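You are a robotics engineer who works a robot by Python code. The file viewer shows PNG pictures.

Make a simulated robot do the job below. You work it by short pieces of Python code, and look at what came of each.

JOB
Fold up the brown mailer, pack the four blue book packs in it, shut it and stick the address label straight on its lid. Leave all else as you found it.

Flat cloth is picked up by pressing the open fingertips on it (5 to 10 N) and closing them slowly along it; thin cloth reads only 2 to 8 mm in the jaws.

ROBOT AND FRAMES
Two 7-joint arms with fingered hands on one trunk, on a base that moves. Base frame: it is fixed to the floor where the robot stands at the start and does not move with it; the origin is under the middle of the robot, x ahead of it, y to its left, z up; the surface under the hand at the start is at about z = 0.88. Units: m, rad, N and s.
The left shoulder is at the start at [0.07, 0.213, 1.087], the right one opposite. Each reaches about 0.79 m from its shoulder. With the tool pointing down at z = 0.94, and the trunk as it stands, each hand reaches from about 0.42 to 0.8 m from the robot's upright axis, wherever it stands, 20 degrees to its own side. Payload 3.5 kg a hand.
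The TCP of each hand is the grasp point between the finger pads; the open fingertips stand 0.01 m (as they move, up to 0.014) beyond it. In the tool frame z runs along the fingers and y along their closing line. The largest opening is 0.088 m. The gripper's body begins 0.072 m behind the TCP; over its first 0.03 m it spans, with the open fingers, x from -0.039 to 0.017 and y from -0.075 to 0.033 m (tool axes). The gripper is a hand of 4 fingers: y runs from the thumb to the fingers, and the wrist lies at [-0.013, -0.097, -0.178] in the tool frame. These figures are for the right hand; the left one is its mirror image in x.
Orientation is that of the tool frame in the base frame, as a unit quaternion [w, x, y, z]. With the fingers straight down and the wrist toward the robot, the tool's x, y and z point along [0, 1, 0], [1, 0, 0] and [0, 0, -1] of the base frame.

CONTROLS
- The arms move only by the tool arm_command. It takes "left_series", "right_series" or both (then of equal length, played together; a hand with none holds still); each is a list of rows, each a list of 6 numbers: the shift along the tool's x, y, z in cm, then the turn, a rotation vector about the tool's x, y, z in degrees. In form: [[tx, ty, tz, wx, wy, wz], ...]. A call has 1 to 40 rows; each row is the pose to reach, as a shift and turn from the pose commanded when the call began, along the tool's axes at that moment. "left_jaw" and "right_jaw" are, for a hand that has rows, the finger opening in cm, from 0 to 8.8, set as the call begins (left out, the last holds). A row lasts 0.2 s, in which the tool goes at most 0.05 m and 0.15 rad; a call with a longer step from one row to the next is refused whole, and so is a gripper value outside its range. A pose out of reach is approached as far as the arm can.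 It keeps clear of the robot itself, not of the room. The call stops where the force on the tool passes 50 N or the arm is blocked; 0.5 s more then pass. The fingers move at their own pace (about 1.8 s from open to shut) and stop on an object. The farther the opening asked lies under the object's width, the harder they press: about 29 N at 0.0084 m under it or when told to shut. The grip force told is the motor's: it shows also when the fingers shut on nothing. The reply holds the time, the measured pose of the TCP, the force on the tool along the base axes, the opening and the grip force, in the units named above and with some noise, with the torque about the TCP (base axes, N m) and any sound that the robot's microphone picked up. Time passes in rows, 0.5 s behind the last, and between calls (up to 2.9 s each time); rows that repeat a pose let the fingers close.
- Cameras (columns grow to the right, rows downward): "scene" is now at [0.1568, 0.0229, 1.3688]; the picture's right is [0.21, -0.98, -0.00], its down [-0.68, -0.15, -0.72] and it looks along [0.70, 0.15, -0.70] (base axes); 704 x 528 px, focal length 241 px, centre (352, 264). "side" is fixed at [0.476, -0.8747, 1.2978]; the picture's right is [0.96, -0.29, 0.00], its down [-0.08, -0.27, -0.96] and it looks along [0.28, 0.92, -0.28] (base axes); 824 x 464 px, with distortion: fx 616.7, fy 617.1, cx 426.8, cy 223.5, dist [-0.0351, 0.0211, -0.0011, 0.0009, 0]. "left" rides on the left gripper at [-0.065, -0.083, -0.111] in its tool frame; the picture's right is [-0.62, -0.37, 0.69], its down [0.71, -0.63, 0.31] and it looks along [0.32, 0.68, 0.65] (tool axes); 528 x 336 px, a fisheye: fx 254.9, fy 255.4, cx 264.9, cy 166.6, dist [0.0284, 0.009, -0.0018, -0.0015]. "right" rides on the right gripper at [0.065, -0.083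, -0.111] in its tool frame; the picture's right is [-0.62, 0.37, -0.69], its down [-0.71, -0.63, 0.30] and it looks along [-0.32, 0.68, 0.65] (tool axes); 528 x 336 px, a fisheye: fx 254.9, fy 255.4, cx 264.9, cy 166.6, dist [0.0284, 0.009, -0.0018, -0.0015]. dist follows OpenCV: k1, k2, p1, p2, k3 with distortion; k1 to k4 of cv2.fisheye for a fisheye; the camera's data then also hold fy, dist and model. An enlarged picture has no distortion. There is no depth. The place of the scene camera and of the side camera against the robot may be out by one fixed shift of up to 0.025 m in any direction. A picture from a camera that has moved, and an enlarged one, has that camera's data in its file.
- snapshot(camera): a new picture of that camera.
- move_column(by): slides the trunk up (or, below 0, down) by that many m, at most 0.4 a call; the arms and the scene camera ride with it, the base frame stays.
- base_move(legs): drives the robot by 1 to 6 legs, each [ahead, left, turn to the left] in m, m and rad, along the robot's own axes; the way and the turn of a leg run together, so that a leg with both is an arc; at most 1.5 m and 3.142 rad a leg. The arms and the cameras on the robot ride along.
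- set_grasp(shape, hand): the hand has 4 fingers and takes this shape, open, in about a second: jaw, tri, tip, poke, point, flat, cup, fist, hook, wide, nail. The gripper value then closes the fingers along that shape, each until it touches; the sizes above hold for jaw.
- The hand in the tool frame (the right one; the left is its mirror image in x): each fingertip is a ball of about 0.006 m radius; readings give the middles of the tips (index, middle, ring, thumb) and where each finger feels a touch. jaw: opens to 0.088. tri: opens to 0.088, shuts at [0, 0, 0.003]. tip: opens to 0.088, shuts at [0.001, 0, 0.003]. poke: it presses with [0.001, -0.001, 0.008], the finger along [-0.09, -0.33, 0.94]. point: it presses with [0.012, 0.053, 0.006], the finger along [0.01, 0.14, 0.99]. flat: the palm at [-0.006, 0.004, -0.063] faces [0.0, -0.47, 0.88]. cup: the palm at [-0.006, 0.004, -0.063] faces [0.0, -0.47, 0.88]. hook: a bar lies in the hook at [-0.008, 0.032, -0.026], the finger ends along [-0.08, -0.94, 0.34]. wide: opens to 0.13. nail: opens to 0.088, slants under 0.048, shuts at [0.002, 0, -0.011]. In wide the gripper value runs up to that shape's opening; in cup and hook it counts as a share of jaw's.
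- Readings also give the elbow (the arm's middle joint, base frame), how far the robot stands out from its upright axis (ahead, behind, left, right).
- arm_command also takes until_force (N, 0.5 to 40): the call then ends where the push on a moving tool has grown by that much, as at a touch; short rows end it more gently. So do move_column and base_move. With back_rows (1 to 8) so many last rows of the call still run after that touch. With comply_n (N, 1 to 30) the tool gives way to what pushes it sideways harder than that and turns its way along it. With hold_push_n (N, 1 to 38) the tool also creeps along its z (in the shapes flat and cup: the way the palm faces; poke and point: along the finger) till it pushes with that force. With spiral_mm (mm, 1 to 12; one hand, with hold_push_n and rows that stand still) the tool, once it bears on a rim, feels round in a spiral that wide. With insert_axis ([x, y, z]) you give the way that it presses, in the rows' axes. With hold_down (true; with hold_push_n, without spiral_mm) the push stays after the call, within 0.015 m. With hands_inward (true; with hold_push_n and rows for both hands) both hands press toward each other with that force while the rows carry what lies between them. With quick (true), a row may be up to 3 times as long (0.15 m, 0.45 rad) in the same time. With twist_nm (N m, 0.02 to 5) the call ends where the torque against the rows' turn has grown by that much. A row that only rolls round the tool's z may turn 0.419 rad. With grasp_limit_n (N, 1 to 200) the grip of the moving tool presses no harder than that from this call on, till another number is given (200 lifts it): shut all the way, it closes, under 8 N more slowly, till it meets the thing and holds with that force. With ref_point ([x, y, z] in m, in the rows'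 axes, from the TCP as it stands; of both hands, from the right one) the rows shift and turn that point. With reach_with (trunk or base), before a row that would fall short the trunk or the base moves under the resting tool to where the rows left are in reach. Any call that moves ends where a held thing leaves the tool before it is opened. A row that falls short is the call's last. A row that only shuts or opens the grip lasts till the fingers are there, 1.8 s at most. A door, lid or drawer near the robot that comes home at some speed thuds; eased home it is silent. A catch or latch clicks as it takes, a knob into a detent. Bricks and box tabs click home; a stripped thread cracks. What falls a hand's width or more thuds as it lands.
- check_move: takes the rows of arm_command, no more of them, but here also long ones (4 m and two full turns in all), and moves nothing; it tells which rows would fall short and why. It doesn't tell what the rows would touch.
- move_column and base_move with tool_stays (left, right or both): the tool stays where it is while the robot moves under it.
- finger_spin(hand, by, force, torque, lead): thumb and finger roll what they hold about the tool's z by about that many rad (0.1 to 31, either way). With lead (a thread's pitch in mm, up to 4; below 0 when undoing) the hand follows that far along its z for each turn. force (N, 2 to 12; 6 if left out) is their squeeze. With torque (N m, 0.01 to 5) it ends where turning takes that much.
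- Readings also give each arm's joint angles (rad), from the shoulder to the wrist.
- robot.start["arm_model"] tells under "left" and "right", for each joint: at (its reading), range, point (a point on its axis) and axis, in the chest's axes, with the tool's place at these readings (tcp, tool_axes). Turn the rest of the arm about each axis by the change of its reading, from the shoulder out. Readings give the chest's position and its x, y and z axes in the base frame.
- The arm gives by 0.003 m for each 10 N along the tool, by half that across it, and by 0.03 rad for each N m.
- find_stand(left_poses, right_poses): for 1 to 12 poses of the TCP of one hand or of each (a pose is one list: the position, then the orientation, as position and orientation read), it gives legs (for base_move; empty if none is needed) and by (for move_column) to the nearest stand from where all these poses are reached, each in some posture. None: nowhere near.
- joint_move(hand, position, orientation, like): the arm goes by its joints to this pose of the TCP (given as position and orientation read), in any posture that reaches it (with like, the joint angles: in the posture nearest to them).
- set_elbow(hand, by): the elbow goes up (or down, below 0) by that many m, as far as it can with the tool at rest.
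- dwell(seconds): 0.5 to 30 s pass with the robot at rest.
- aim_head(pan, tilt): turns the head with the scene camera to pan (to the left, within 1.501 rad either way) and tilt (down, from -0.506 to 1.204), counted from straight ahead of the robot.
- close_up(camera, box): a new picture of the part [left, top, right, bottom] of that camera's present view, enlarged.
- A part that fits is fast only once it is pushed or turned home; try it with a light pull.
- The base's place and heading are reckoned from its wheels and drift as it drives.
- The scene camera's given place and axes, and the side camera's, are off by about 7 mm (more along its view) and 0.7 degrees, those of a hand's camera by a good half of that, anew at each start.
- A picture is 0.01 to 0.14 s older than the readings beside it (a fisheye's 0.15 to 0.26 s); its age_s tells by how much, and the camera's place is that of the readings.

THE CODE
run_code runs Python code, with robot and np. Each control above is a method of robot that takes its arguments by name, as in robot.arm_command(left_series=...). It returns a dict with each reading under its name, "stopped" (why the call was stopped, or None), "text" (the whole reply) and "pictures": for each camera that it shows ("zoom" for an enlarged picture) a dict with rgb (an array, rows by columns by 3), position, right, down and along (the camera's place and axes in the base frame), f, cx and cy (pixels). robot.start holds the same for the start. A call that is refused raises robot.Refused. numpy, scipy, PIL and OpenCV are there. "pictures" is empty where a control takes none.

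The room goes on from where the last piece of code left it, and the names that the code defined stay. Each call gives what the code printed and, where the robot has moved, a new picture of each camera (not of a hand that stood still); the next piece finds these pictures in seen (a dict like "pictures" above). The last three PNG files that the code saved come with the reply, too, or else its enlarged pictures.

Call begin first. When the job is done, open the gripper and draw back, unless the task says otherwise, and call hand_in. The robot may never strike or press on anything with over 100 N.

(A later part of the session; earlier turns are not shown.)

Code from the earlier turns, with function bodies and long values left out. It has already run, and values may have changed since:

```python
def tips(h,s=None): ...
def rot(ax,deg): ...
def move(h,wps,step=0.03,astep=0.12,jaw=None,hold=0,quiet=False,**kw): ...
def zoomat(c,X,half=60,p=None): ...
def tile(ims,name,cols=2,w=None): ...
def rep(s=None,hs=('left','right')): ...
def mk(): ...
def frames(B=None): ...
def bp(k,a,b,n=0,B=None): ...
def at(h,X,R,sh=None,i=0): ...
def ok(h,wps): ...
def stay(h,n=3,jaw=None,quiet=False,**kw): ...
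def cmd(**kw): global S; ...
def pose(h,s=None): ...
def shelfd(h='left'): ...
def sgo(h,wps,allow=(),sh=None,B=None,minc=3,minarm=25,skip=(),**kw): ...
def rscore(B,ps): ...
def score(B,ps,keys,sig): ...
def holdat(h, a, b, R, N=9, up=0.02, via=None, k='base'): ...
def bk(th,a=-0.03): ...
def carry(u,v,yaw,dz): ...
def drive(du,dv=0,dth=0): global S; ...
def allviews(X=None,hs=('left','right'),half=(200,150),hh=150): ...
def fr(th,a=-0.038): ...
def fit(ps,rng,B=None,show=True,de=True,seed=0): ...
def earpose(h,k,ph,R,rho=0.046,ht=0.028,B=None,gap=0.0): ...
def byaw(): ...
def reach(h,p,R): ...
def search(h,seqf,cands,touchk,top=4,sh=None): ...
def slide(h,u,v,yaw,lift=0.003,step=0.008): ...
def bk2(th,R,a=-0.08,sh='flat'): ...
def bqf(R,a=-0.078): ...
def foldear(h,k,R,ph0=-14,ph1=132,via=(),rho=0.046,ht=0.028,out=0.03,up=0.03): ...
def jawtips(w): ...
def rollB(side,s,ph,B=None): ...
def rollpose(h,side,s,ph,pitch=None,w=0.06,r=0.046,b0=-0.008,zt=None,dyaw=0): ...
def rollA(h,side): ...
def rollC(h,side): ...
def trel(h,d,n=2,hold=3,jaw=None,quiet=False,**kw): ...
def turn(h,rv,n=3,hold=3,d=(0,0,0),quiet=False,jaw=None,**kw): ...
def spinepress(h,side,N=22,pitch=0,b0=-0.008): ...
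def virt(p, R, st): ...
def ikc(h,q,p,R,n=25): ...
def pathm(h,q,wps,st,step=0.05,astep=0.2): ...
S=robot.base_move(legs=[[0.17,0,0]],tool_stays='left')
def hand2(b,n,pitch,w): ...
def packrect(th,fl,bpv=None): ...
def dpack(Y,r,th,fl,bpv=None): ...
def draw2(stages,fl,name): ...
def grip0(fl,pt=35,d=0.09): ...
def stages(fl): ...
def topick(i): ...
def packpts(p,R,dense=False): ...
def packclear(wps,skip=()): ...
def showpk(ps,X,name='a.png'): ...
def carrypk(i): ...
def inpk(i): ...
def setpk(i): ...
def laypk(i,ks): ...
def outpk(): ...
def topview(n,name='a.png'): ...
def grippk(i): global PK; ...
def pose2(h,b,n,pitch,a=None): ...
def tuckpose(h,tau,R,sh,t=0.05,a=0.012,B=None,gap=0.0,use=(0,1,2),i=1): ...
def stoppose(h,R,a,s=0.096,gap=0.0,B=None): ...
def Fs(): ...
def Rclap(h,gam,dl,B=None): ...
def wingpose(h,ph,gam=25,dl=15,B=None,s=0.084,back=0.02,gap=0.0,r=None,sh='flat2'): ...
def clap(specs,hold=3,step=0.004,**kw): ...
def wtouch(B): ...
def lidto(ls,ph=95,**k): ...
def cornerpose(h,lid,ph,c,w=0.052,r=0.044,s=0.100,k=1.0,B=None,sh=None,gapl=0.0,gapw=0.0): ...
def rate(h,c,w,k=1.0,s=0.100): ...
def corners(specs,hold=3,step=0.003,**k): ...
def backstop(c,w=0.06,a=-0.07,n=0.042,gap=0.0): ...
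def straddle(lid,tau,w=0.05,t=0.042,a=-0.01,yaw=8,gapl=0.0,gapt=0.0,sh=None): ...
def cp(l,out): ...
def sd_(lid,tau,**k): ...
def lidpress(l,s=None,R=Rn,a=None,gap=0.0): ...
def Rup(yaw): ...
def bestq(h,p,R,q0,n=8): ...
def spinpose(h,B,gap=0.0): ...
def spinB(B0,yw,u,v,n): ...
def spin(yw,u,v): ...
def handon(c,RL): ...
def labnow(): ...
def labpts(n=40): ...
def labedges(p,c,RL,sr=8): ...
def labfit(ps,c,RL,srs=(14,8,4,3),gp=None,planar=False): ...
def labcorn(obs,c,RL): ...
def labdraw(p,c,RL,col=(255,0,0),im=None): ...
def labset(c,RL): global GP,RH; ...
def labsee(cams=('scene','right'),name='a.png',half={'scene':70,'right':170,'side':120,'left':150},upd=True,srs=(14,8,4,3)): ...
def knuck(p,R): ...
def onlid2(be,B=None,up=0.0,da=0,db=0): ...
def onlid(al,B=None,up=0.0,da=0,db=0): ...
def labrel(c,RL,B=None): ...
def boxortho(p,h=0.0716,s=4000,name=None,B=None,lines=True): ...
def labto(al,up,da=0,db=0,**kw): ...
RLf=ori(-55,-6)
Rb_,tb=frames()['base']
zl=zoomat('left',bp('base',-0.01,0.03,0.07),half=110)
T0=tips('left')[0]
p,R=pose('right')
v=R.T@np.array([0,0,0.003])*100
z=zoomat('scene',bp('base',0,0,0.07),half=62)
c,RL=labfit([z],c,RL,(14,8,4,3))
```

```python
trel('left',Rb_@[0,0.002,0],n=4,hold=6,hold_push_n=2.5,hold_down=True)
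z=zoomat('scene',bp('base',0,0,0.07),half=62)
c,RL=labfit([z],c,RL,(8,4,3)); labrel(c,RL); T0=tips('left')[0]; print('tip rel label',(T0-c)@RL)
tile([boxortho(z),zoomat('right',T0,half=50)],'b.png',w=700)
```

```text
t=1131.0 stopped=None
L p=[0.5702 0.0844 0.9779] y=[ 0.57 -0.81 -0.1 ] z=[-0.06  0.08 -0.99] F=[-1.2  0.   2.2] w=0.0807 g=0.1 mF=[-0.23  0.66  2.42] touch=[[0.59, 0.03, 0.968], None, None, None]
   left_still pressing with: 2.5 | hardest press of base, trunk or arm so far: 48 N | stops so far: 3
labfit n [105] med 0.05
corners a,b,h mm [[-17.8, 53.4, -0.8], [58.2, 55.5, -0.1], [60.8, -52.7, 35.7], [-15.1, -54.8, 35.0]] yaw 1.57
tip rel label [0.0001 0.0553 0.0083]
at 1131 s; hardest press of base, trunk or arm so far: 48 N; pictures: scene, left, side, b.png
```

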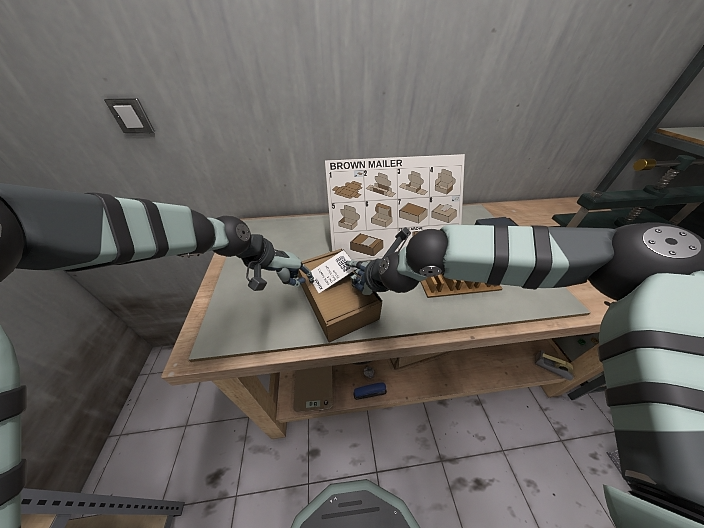

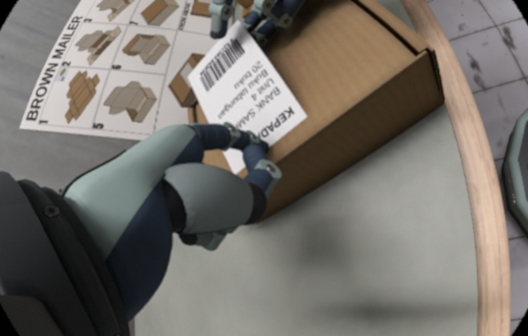

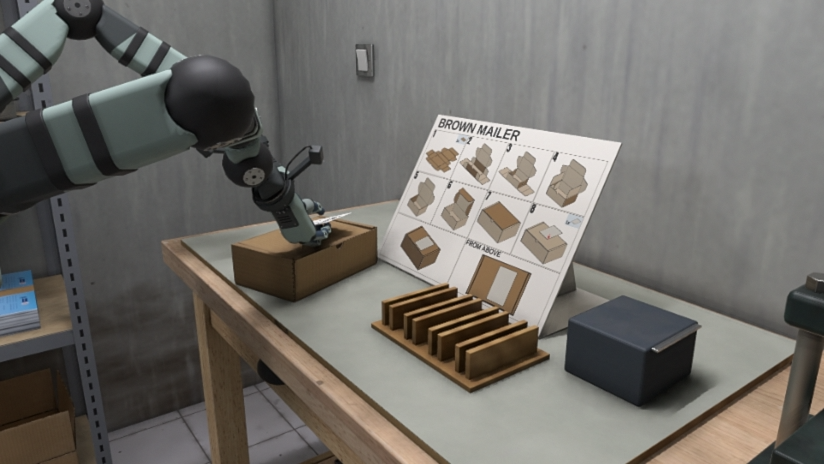

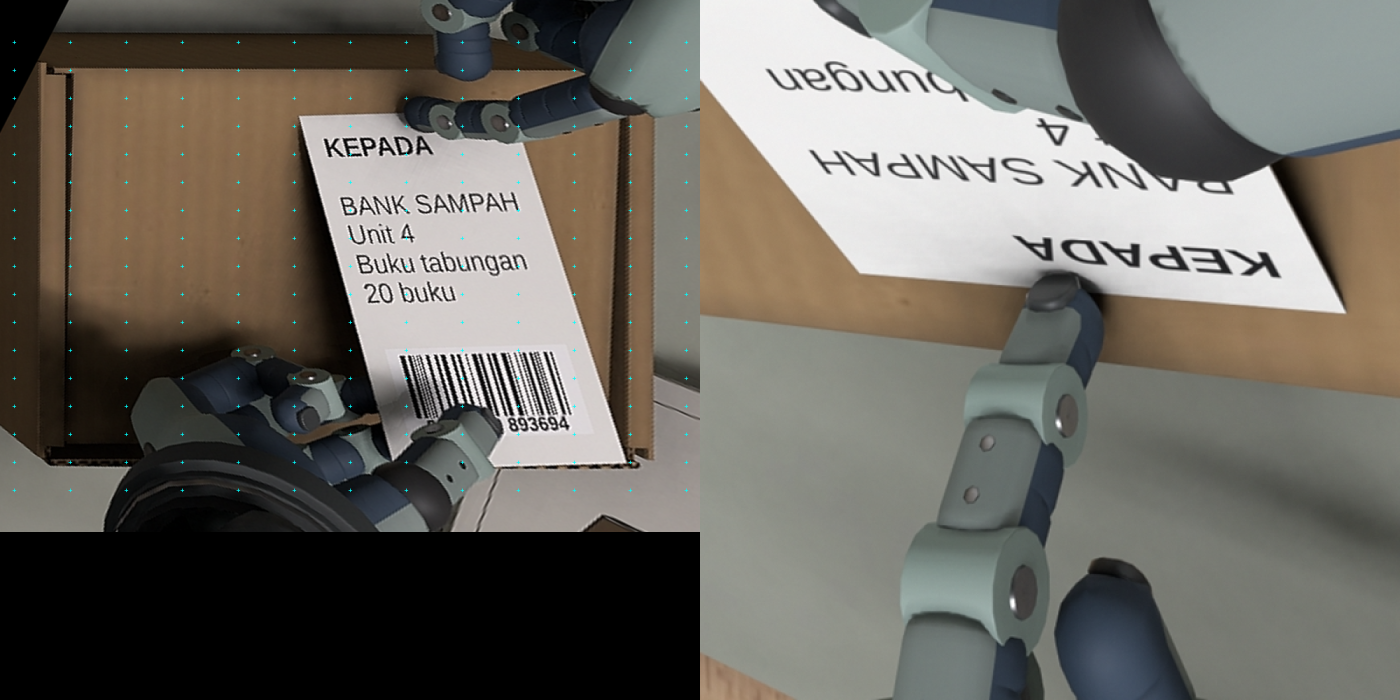

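```python
p,R=pose('right'); v=R.T@(np.array([0,0,-0.003])+Rb_@[0.002,-0.003,0])*100
cmd(right_series=[[*(v*0.5),0,0,0]]+[[*v,0,0,0]]*6,right_jaw=0,grasp_limit_n=7); rep()
trel('left',[0,0,0.014],n=3,hold=2)
z=zoomat('scene',bp('base',0,0,0.07),half=62)
c,RL=labfit([z],c,RL,(20,14,8,4,3)); labrel(c,RL); labset(c,RL); print('tips rel label',(tips('right')-c)@RL)
tile([boxortho(z),zoomat('side',c,half=50),labdraw(z,c,RL)],'b.png',w=760)
```

```text
t=1132.9 stopped=None
L p=[0.5701 0.0845 0.9775] y=[ 0.57 -0.81 -0.1 ] z=[-0.06  0.08 -1.  ] F=[-0.7  0.6  3.1] w=0.0000 g=0.1 mF=[0.27 0.26 2.31] touch=[[0.591, 0.029, 0.968], None, None, None]
R p=[ 0.5998 -0.066   0.9992] y=[-0.   -0.31 -0.95] z=[ 0.78  0.59 -0.19] F=[-0.3 -1.1 -0.3] w=0.0000 g=7.4 mF=[ 0.14 -0.34  0.  ] touch=[[0.606, -0.07, 1.001], [0.598, -0.059, 0.996], None, [0.602, -0.064, 0.998]]
   left_still pressing with: 2.5 | hardest press of base, trunk or arm so far: 48 N | stops so far: 3
t=1134.1 stopped=None
L p=[0.5696 0.084  0.989 ] y=[ 0.57 -0.81 -0.1 ] z=[-0.06  0.08 -0.99] F=[ 0.6 -0.   0. ] w=0.0000 g=0.0 mF=[-0.01 -0.06  0.01]
   hardest press of base, trunk or arm so far: 48 N | stops so far: 3
labfit n [119] med 0.06
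corners a,b,h mm [[-19.2, 52.6, 1.7], [56.7, 56.0, 1.6], [61.6, -51.8, 38.2], [-14.3, -55.3, 38.3]] yaw 2.61
GP [-0.0264 -0.0428  0.0005] change deg (label axes) [-1.8 -1.2  1.1] vs nominal [-2.3 -6.9 -0.4]
tips rel label [[-0.0247 -0.0492 -0.0046]
 [-0.0288 -0.0353 -0.0041]
 [-0.0864 -0.0402  0.0111]
 [-0.0255 -0.043   0.0048]]
at 1134 s; hardest press of base, trunk or arm so far: 48 N; pictures: scene, right, left, side, b.png
```

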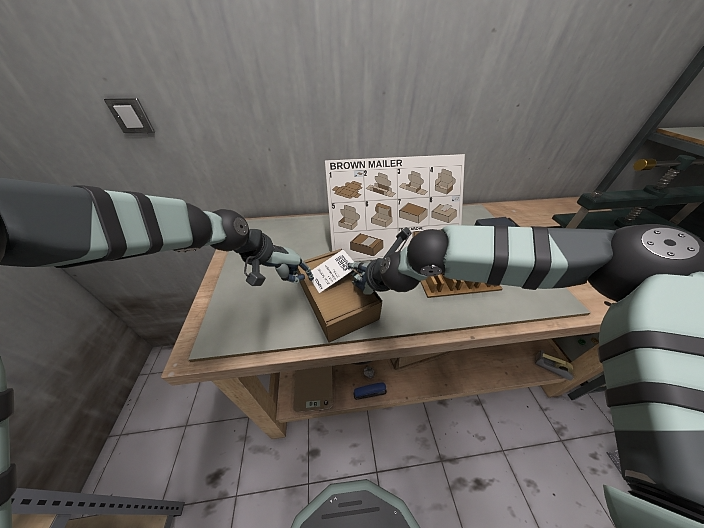

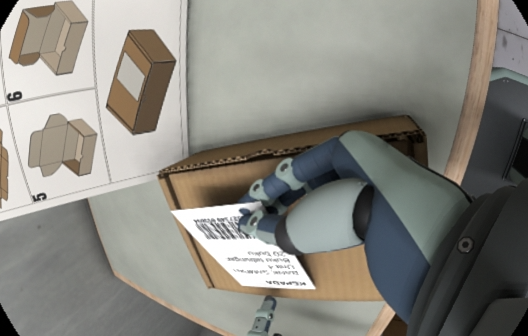

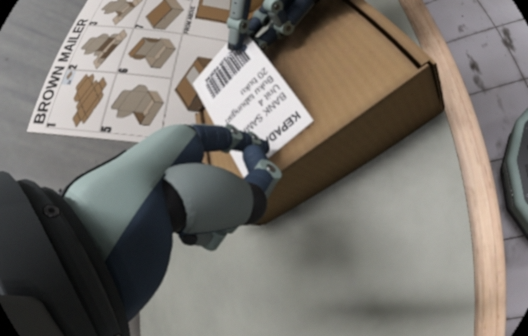

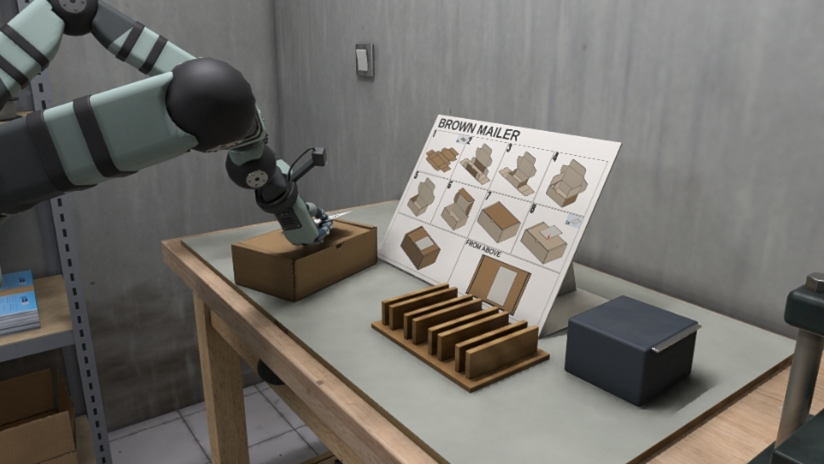

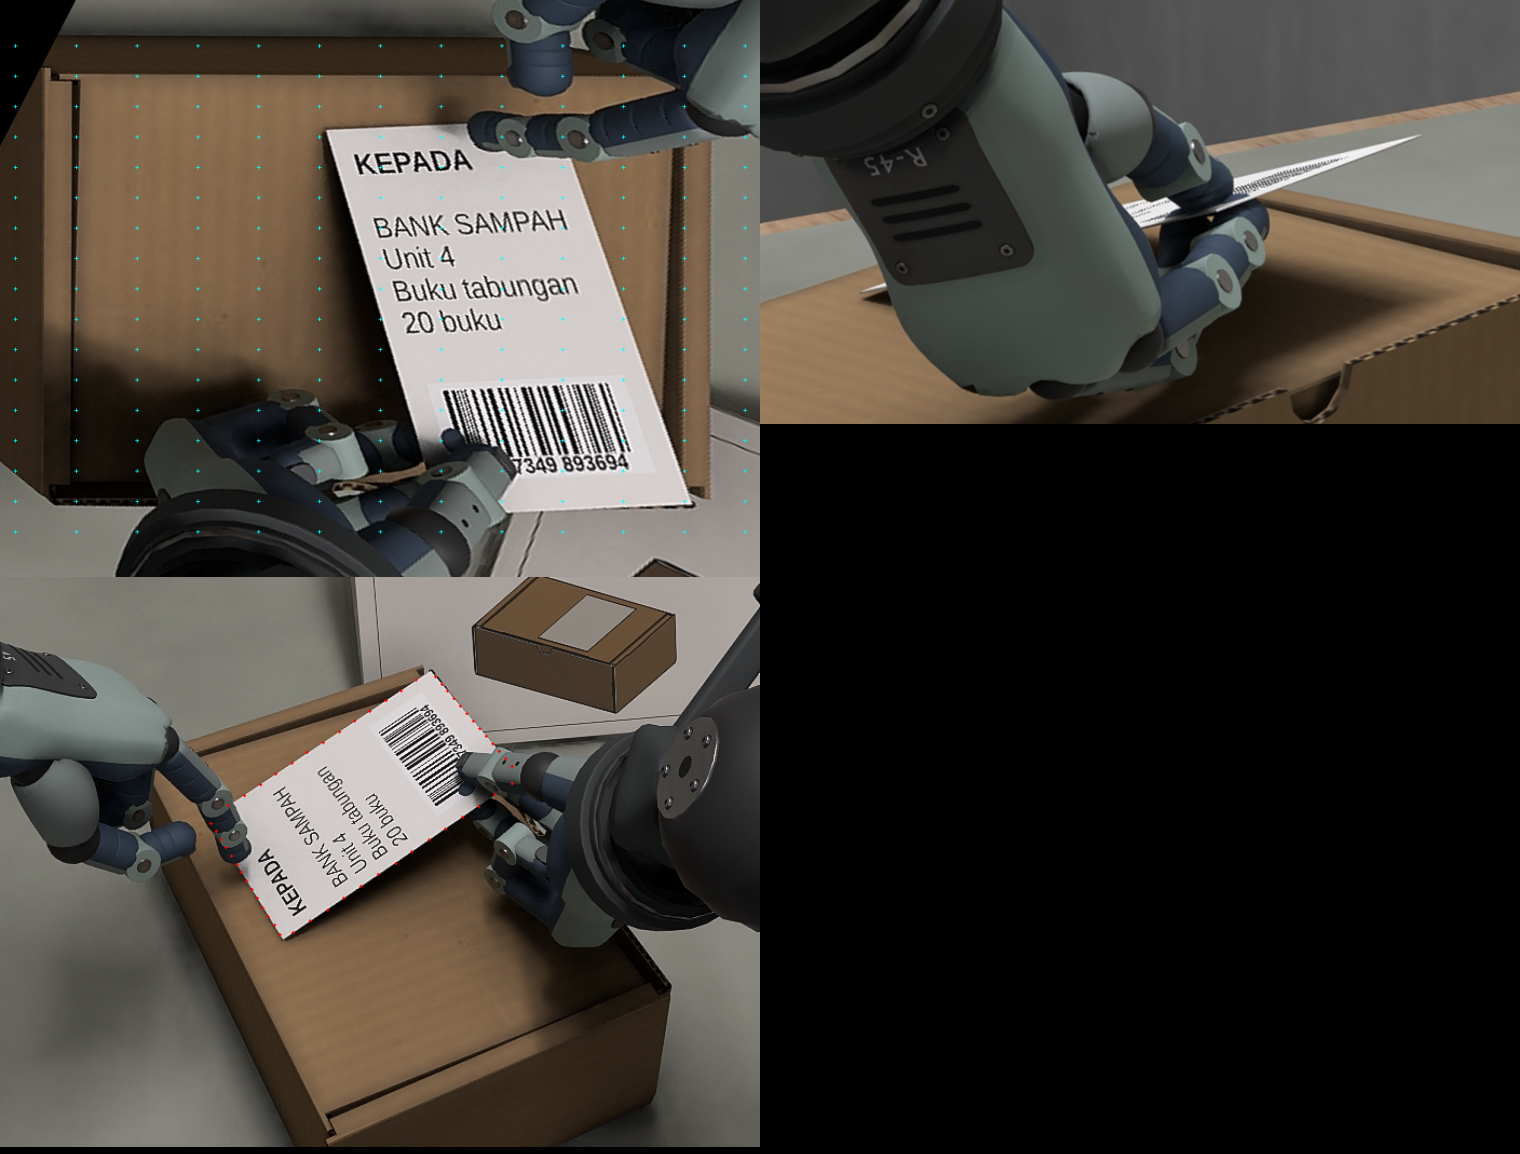

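```python
trel('left',[0,0,0.008],n=2,hold=1,quiet=True)
trel('right',[0,0,0.003],n=2,hold=1,quiet=True)
def onlid(al,B=None,up=0.0,da=0,db=0,dy=-0.4):
    Rb_,tb=frames(B)['base']; far=tb+Rb_@[0.020+da,0.0612+db,0.0720+up]; RL=Rb_@rot('z',dy)@rot('u',-al); return far-RL@[0,0.057,0],RL
labto(19.5,0.004)
def labscene(name='b.png'):
    z=zoomat('scene',bp('base',0,0,0.07),half=62)
    c,RL=labfit([z],*labnow(),(20,14,8,4,3)); labrel(c,RL); labset(c,RL)
    if name: tile([boxortho(z),zoomat('left',c+RL@[-0.02,0.057,0],half=55)],name,w=700)
    return c,RL
c,RL=labscene(None)
labto(19.5,0.0005); c,RL=labscene(); print(knuck(*pose('right')))
```

```text
t=1137.0 stopped=None
R p=[ 0.5944 -0.0586  1.003 ] y=[-0.01 -0.32 -0.95] z=[ 0.81  0.55 -0.19] F=[ 0.4 -0.   0.4] w=0.0000 g=7.3 mF=[-0.18 -0.51 -0.21] touch=[[0.601, -0.062, 1.005], [0.593, -0.052, 1.0], None, [0.596, -0.056, 1.002]]
   hardest press of base, trunk or arm so far: 48 N | stops so far: 3
labfit n [120] med 0.04
corners a,b,h mm [[-18.6, 62.9, 5.0], [57.4, 62.7, 5.0], [57.1, -44.9, 42.7], [-18.9, -44.7, 42.8]] yaw -0.16
GP [-0.0253 -0.0439 -0.0002] change deg (label axes) [0.  0.1 0. ] vs nominal [-2.2 -6.8 -0.3]
t=1138.3 stopped=None
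R p=[ 0.5947 -0.0592  0.9997] y=[-0.02 -0.32 -0.95] z=[ 0.81  0.55 -0.2 ] F=[0.9 0.3 0.1] w=0.0000 g=6.9 mF=[ 0.22 -0.02  0.09] touch=[[0.601, -0.063, 1.001], [0.593, -0.052, 0.996], None, [0.597, -0.057, 0.999]]
   hardest press of base, trunk or arm so far: 48 N | stops so far: 3
labfit n [120] med 0.06
corners a,b,h mm [[-17.2, 61.9, 1.4], [58.7, 61.0, 1.3], [57.4, -46.7, 38.8], [-18.6, -45.7, 38.8]] yaw -0.73
GP [-0.0256 -0.0436  0.0005] change deg (label axes) [ 0.2 -0.1 -0.1] vs nominal [-2.  -6.9 -0.4]
[('f2', [-0.046, -0.035], np.float64(3.0)), ('f2', [-0.059, -0.034], np.float64(3.7)), ('f1', [-0.041, -0.04], np.float64(3.9))]
at 1138 s; hardest press of base, trunk or arm so far: 48 N; pictures: scene, right, left, side, b.png
```

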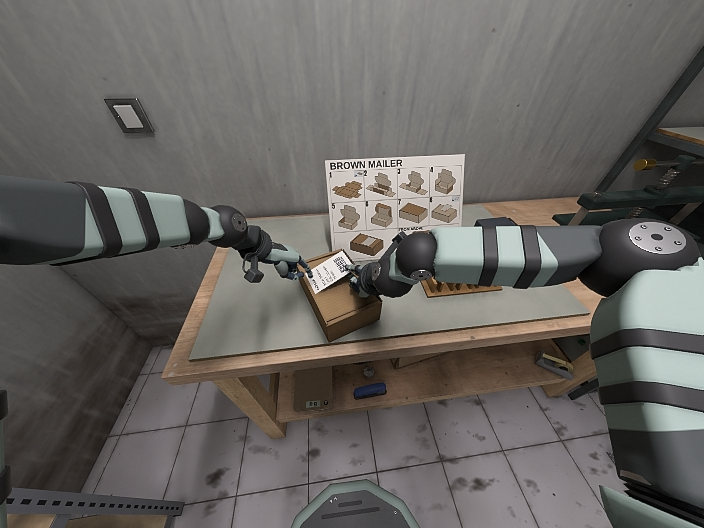

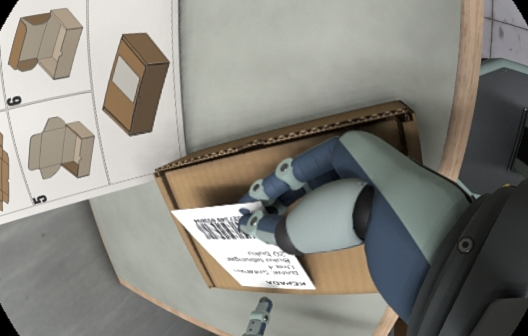

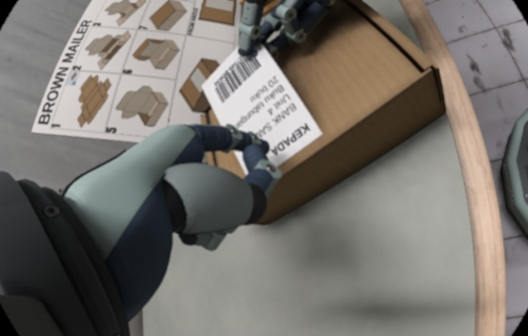

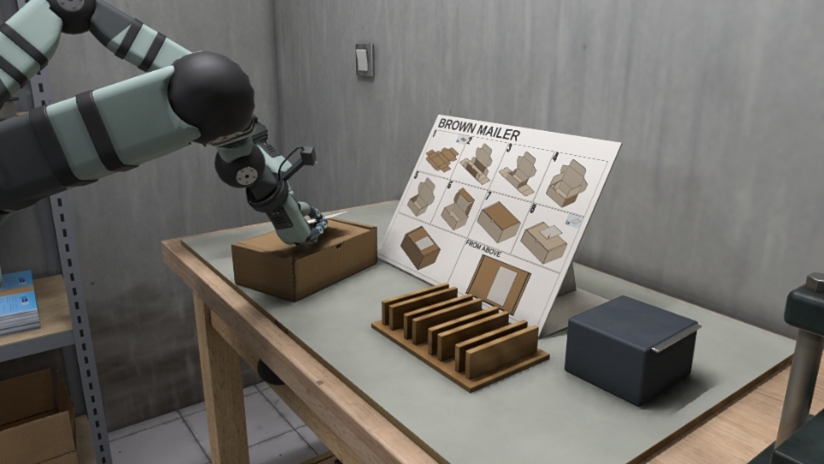

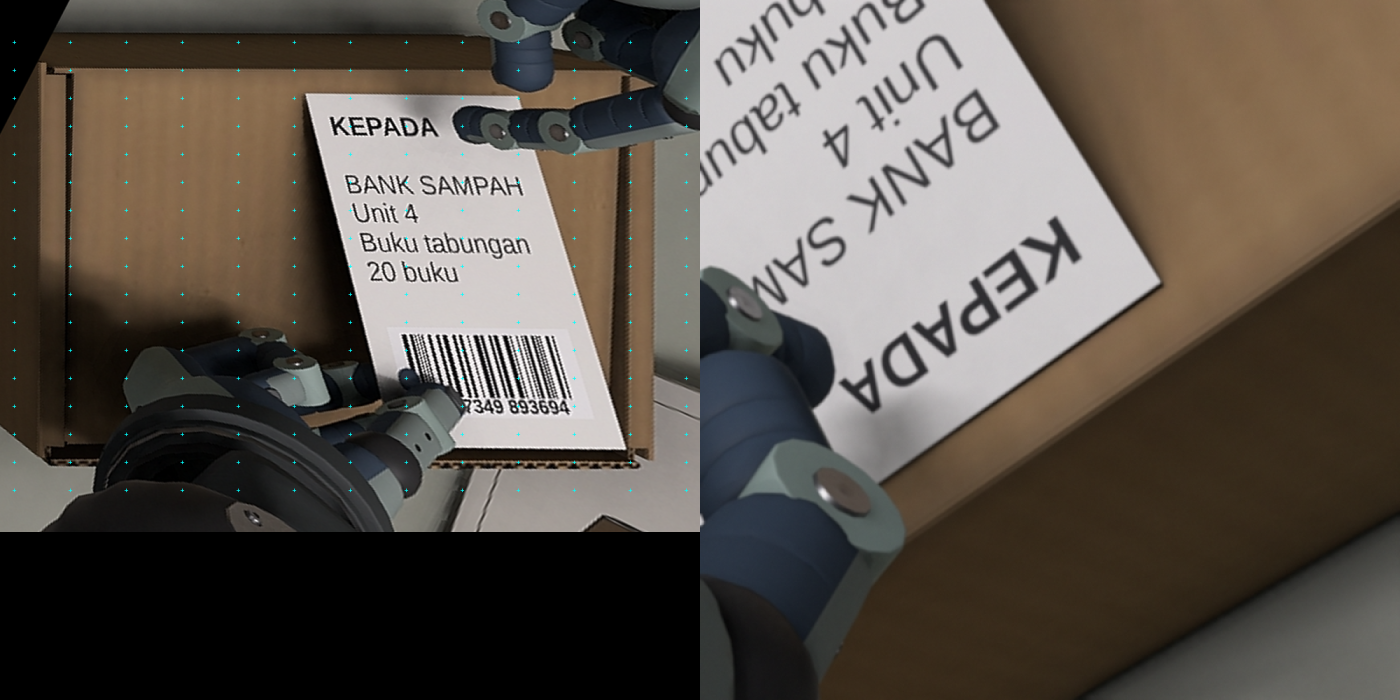

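```python
Cb=c+RL@[0.0,0.057-0.009,0.0065]; pf=at('left',Cb,RLf); print(pf)
move('left',[(pf+[0,0,0.004],RLf)],step=0.006,hold=2)
stay('left',10,hold_push_n=2.0,hold_down=True)
c,RL=labscene(); T0=tips('left')[0]; print('tip rel label',(T0-c)@RL)
p,R=pose('right'); print(ok('right',[(p+Rb_@[0,-0.058,0.02],R)]))
```

```text
[0.5715 0.0842 0.9823]
t=1139.2 stopped=None
L p=[0.5703 0.0842 0.9855] y=[ 0.57 -0.81 -0.1 ] z=[-0.06  0.08 -0.99] F=[ 0.   0.3 -0.6] w=0.0000 g=0.1 mF=[ 0.18 -0.09  0.06]
   hardest press of base, trunk or arm so far: 48 N | stops so far: 3
t=1141.4 stopped=None
L p=[0.5697 0.0836 0.9804] y=[ 0.57 -0.81 -0.1 ] z=[-0.06  0.08 -1.  ] F=[-0.3  0.7  1.3] w=0.0807 g=0.1 mF=[0.13 0.21 0.58] touch=[[0.589, 0.029, 0.971], None, None, None]
   left_still pressing with: 2 | hardest press of base, trunk or arm so far: 48 N | stops so far: 3
labfit n [118] med 0.05
corners a,b,h mm [[-15.7, 61.8, 0.8], [60.2, 59.7, 1.0], [57.2, -47.7, 39.0], [-18.8, -45.7, 38.8]] yaw -1.55
GP [-0.0258 -0.0437  0.0006] change deg (label axes) [-0.3  0.1 -0.8] vs nominal [-2.3 -6.8 -1.3]
tip rel label [-0.0022  0.0486  0.0064]
True
at 1141 s; hardest press of base, trunk or arm so far: 48 N; pictures: scene, left, side, b.png
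```

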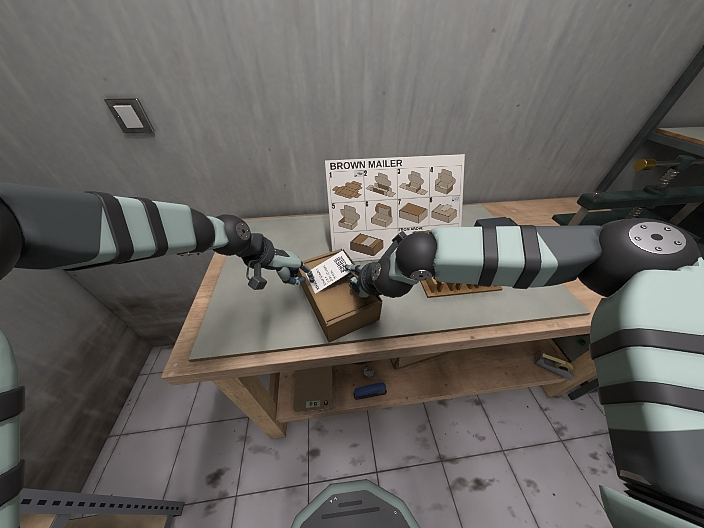

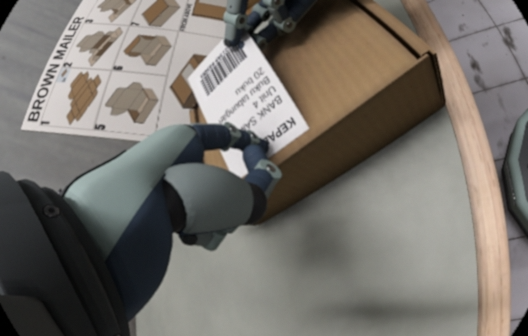

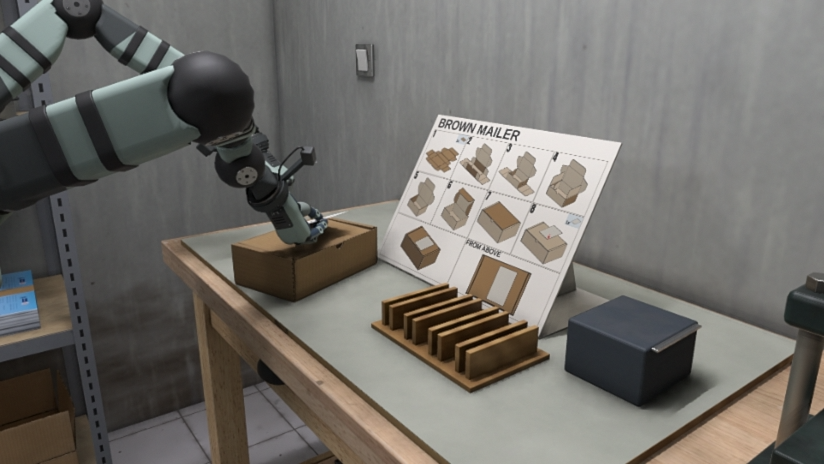

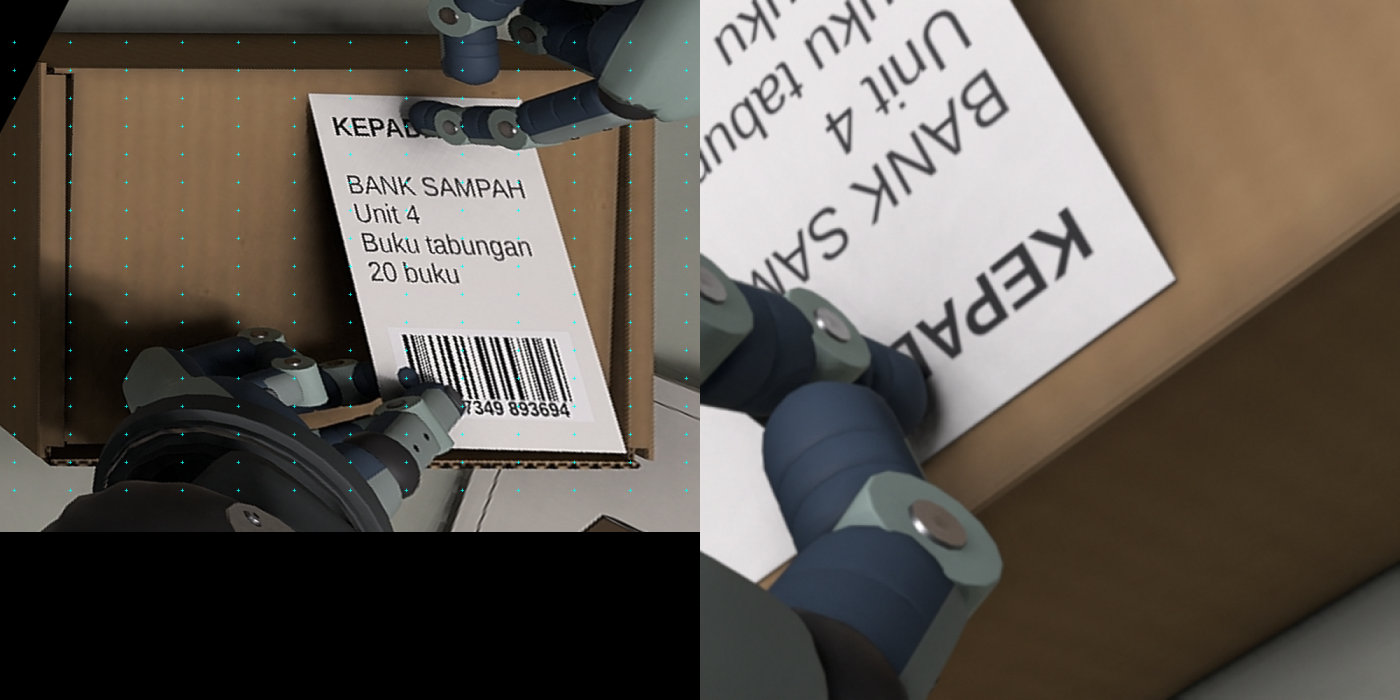

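```python
def turnlab(deg):
    p,R=pose('right'); T0=tips('left')[0]; Q=rot('z',deg); p2=T0+Q@(p-T0)
    r=[*(R.T@(p2-p)*100),*(R.T@np.array([0,0,deg]))]; r=[float(x) for x in r]
    cmd(right_series=[r,r])
def labyaw(RL): x=Rb_.T@RL[:,0]; return np.degrees(np.arctan2(x[1],x[0]))
turnlab(1.6); c,RL=labscene(None); y=labyaw(RL)
if -1.2<y<0.4:
    p,R=pose('right'); W=[[0,0,0],[0,-0.002,0.003],[0,-0.013,0.0065],[0,-0.026,0.0105],[0,-0.040,0.015],[0,-0.056,0.020],[0,-0.056,0.020]]
    cmd(right_series=[[*(float(x) for x in R.T@Rb_@np.array(w)*100),0,0,0] for w in W],right_jaw=1.2); rep()
    z=zoomat('scene',bp('base',0,0,0.07),half=62)
    c,RL=labfit([z],*onlid(-1,dy=0,db=-0.002),(20,14,8,4,3)); labrel(c,RL)
    tile([boxortho(z),zoomat('side',c,half=60)],'b.png',w=760)
else: rep(); print('not released')
```

```text
labfit n [118] med 0.07
corners a,b,h mm [[-15.5, 60.3, 0.7], [60.5, 60.1, 1.0], [60.0, -47.3, 39.3], [-16.0, -47.0, 39.0]] yaw -0.21
GP [-0.026  -0.0443  0.0003] change deg (label axes) [-0.2 -0.1 -0.1] vs nominal [-2.5 -6.9 -1.4]
t=1144.9 stopped=None
L p=[0.5702 0.0836 0.9761] y=[ 0.57 -0.81 -0.1 ] z=[-0.06  0.08 -0.99] F=[ 0.4 -0.8  0.4] w=0.0807 g=0.0 touch=[[0.59, 0.034, 0.966], None, None, None]
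R p=[ 0.6181 -0.1113  1.0206] y=[-0.01 -0.32 -0.95] z=[ 0.8   0.57 -0.2 ] F=[-0.1  0.1  0.3] w=0.0123 g=0.0
   left_still pressing with: 2 | hardest press of base, trunk or arm so far: 48 N | stops so far: 3
labfit n [128] med 0.05
corners a,b,h mm [[-14.8, 56.5, 0.3], [61.2, 57.7, 0.4], [63.0, -56.2, -3.2], [-13.0, -57.4, -3.3]] yaw 0.91
at 1145 s; hardest press of base, trunk or arm so far: 48 N; pictures: scene, right, left, side, b.png
```

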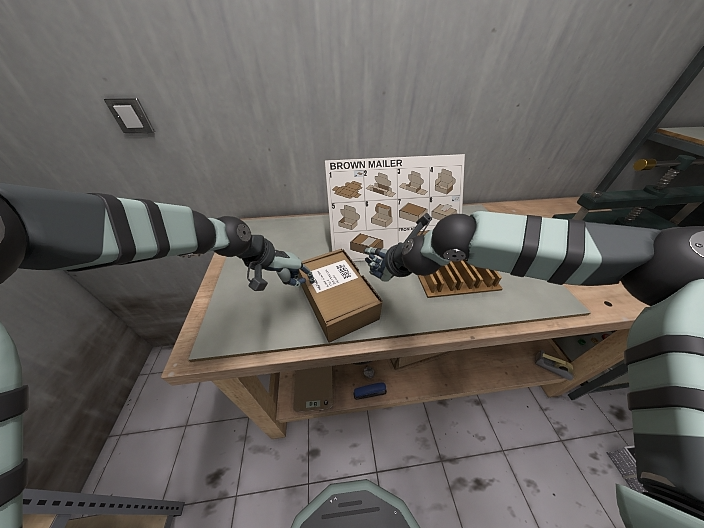

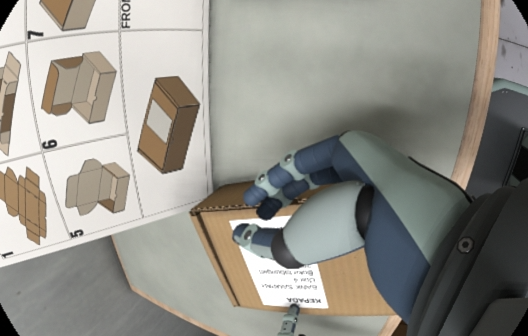

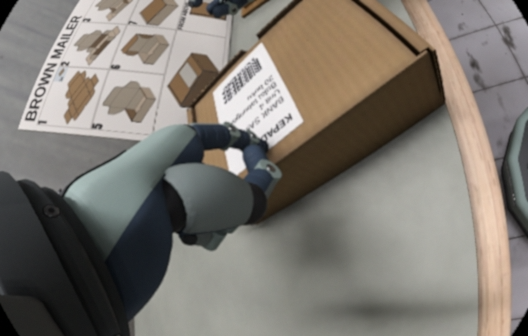

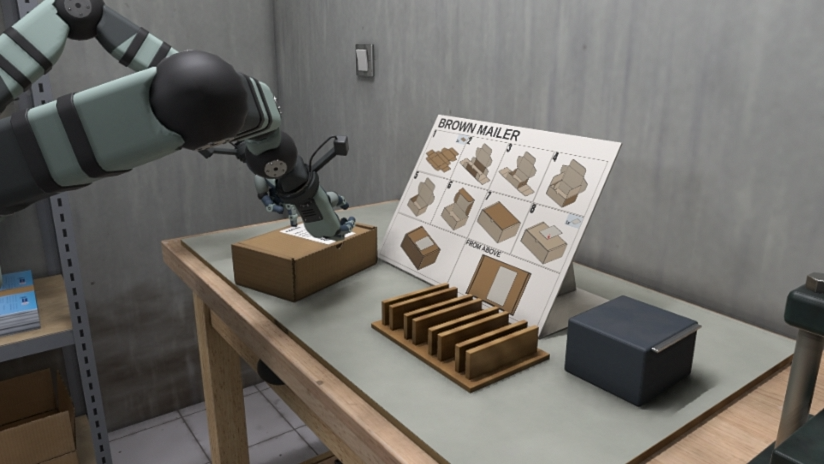

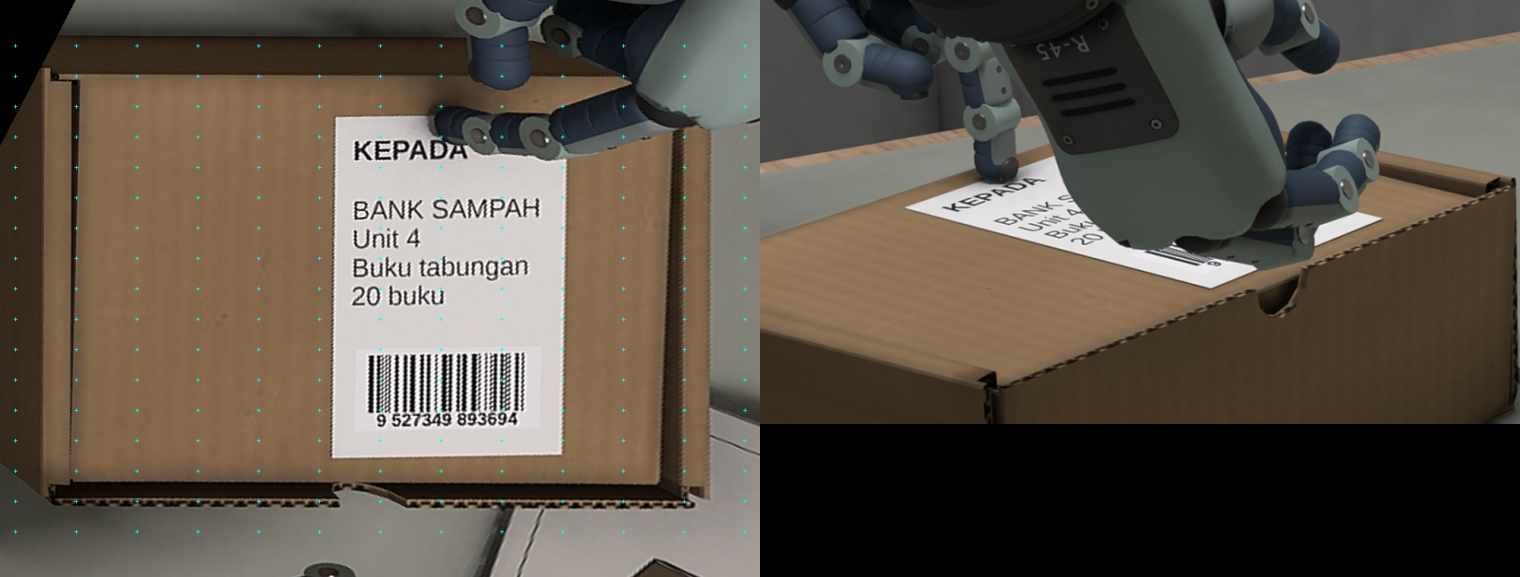

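```python
LABC,LABR=c.copy(),RL.copy()
p,R=pose('right'); move('right',[(p+[0,-0.03,0.03],R),(p+[-0.02,-0.08,0.06],R)],step=0.02,hold=1)
stay('left',8,hold_push_n=6)
trel('left',[0,0,0.012],n=2,hold=1)
def labflat(name='b.png',extra=()):
    global LABC,LABR
    z=zoomat('scene',bp('base',0,0,0.07),half=62)
    c,RL=labfit([z],LABC,LABR,(10,6,4,3)); labrel(c,RL)
    if name: tile([boxortho(z),zoomat('side',c,half=80)],name,w=760)
    return c,RL
def pressat(x,y,F=8,n=9,R_=None,up=0.004):
    R_=RLf if R_ is None else R_
    X=LABC+LABR@[x,y,0]; pf=at('left',X+[0,0,0.0065],R_); p0,_=pose('left')
    move('left',[(pf+[0,0,0.010],R_),(pf+[0,0,up],R_)],step=0.02,hold=1,quiet=True)
    stay('left',n,hold_push_n=F,quiet=True); stay('left',3,hold_push_n=F,quiet=True)
    T0=tips('left')[0]; print((x,y),'tip',np.round((T0-LABC)@LABR*1000,1),'F',S.get('left_mean force'),S['stopped'])
    trel('left',[0,0,0.012],n=2,hold=0,quiet=True)
pressat(0,0,10)
c,RL=labflat()
```

```text
t=1147.0 stopped=None
R p=[ 0.5962 -0.1922  1.0795] y=[-0.01 -0.32 -0.95] z=[ 0.8   0.57 -0.2 ] F=[-0.  -0.6  0.2] w=0.0123 g=0.0
   left_still pressing with: 2 | hardest press of base, trunk or arm so far: 48 N | stops so far: 3
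t=1148.7 stopped=None
L p=[0.5698 0.0839 0.9743] y=[ 0.57 -0.82 -0.09] z=[-0.05  0.07 -1.  ] F=[-1.4  1.8  6.5] w=0.0807 g=0.0 mF=[-0.9   1.5   5.12] touch=[[0.593, 0.031, 0.965], None, None, None]
   hardest press of base, trunk or arm so far: 48 N | stops so far: 3
t=1150.5 stopped=None
L p=[0.5711 0.0848 0.9858] y=[ 0.57 -0.82 -0.1 ] z=[-0.06  0.08 -0.99] F=[ 0.4  0.1 -0.3] w=0.0807 g=0.0
   hardest press of base, trunk or arm so far: 48 N | stops so far: 3
(0, 0) tip [-1.3 -1.9  4.9] F [-2.09, 1.69, 10.34] None
labfit n [105] med 0.06
corners a,b,h mm [[-15.0, 56.6, 0.5], [61.0, 57.9, 0.7], [62.8, -56.0, -3.1], [-13.1, -57.3, -3.3]] yaw 0.94
at 1156 s; hardest press of base, trunk or arm so far: 48 N; pictures: scene, right, left, side, b.png
```

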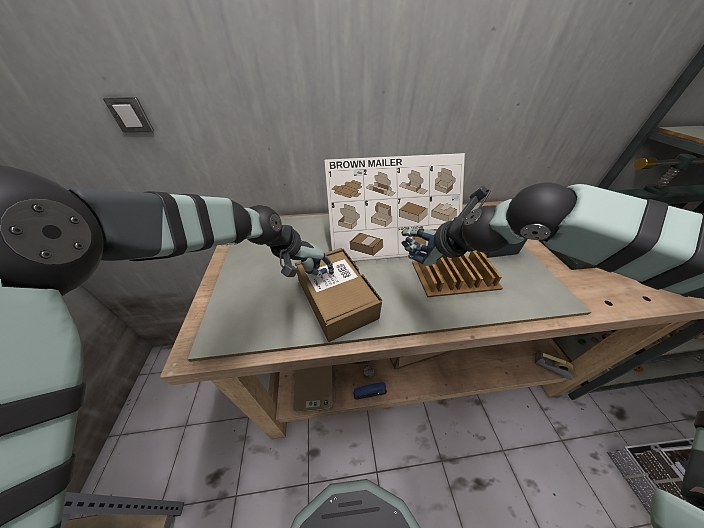

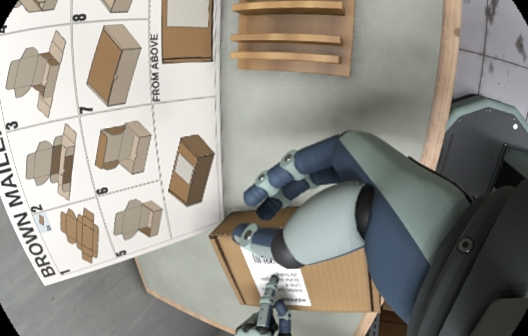

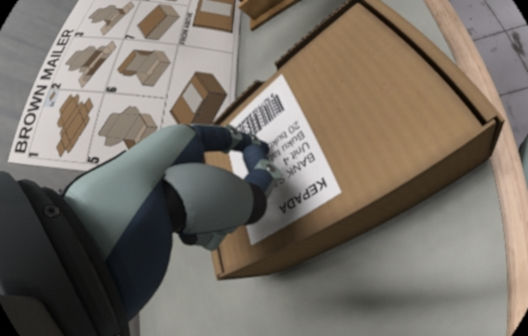

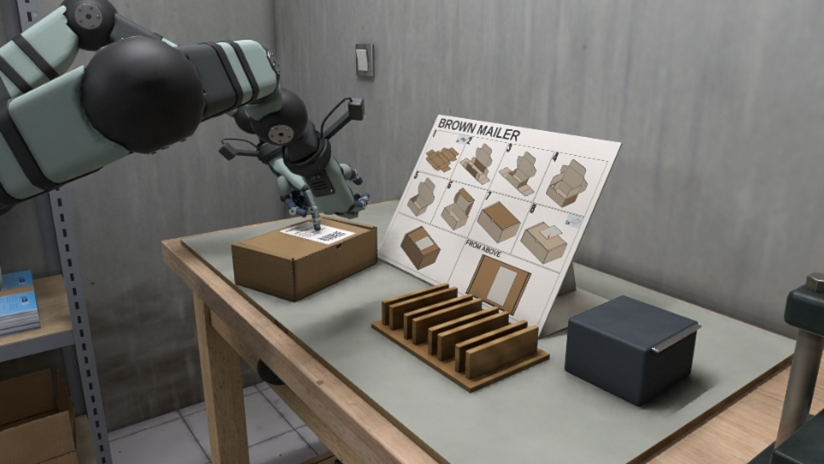

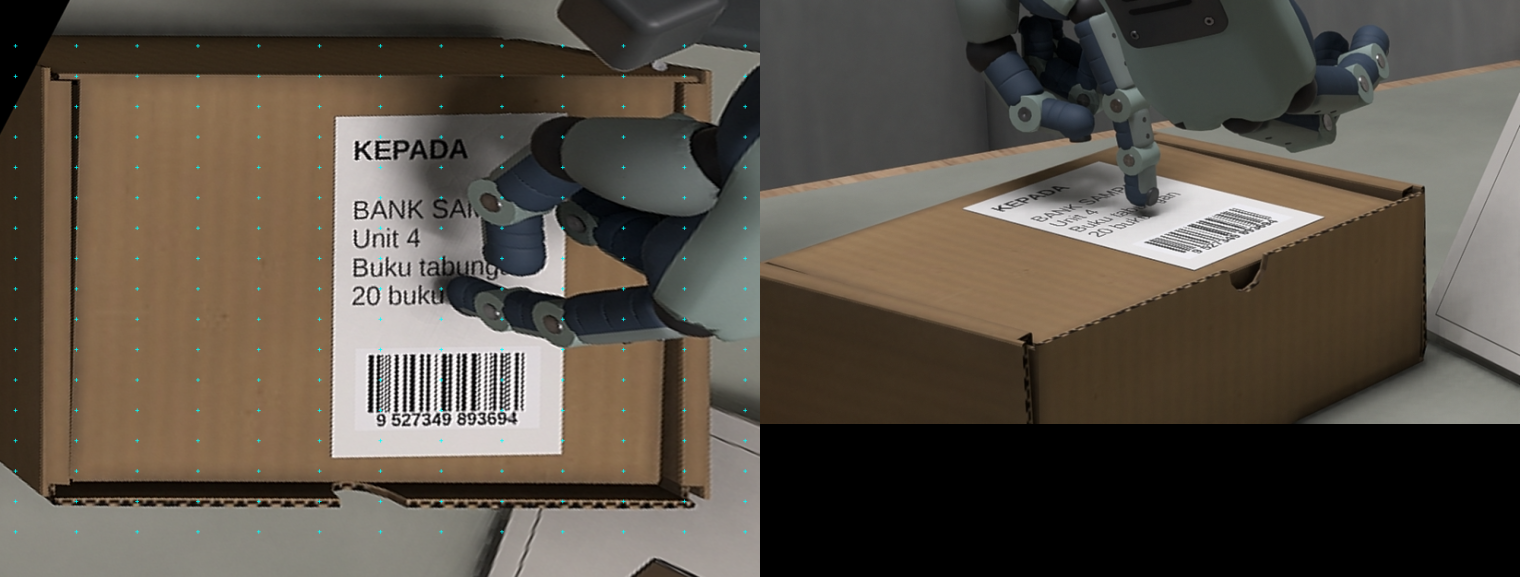

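```python
trel('left',[0,0,0.008],n=1,hold=0,quiet=True)
p,R=pose('right'); sgo('right',[((0.60,-0.27,1.10),R)],step=0.025,quiet=True)
def pressat(x,y,F=8,n=8,R_=None,up=0.003):
    R_=RLf if R_ is None else R_
    X=LABC+LABR@[x,y,0]; pf=at('left',X+[0,0,0.0065],R_)
    sgo('left',[(pf+[0,0,0.012],R_),(pf+[0,0,up],R_)],step=0.015,hold=1,quiet=True,skip=('lid','tuck','front','back','wP','wN'))
    stay('left',n,hold_push_n=F,quiet=True)
    T0=tips('left')[0]; print((x,y),'tip',np.round((T0-LABC)@LABR*1000,1),'F',S.get('left_wrist_force'),S['stopped'])
    move('left',[(pf+[0,0,0.012],R_)],step=0.01,quiet=True)
for x,y in [(-0.028,0.046),(0,0.04),(0.028,0.046),(0.026,0.015),(-0.026,0.015),(-0.026,-0.015),(0.026,-0.015),(0.028,-0.046),(0,-0.04),(-0.028,-0.046)]:
    pressat(x,y)
rep(); print(shelfd())
c,RL=labflat()
```

```text
(-0.028, 0.046) tip [-30.1  44.5   5.1] F [-1.4, 1.2, 8.6] None
(0, 0.04) tip [-0.3 37.7  4.8] F [-2.1, 1.6, 8.6] None
(0.028, 0.046) tip [26.5 43.5  6.3] F [-0.7, 2.1, 7.1] None
(0.026, 0.015) tip [23.9 14.2  5.1] F [-1.6, 1.0, 8.8] None
(-0.026, 0.015) tip [-25.7  15.1   5.2] F [-2.2, 1.4, 6.9] None
(-0.026, -0.015) tip [-25.9 -17.1   4.5] F [-0.9, 1.0, 7.5] None
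(0.026, -0.015) tip [ 27.1 -16.    4.7] F [-2.0, 1.0, 7.3] None
(0.028, -0.046) tip [ 28.7 -45.9   3.7] F [-2.8, 1.0, 7.7] None
(0, -0.04) tip [ -1.6 -40.4   4.3] F [-1.5, 1.2, 7.4] None
(-0.028, -0.046) tip [-29.  -45.6   3.6] F [-2.0, 0.1, 7.0] None
t=1197.5 stopped=None
L p=[ 0.584  -0.0203  0.9825] y=[ 0.57 -0.82 -0.12] z=[-0.07  0.09 -0.99] F=[-0.  -0.9 -0.1] w=0.0808 g=0.1
R p=[ 0.6    -0.2691  1.1036] y=[-0.01 -0.32 -0.95] z=[ 0.8   0.56 -0.2 ] F=[ 0.3  0.7 -0.6] w=0.0123 g=0.1
   hardest press of base, trunk or arm so far: 48 N | stops so far: 3
0.427
labfit n [77] med 0.06
corners a,b,h mm [[-14.9, 56.6, 0.4], [61.1, 57.7, 0.6], [62.6, -56.3, -2.8], [-13.3, -57.3, -3.0]] yaw 0.79
at 1198 s; hardest press of base, trunk or arm so far: 48 N; pictures: scene, right, left, side, b.png
```

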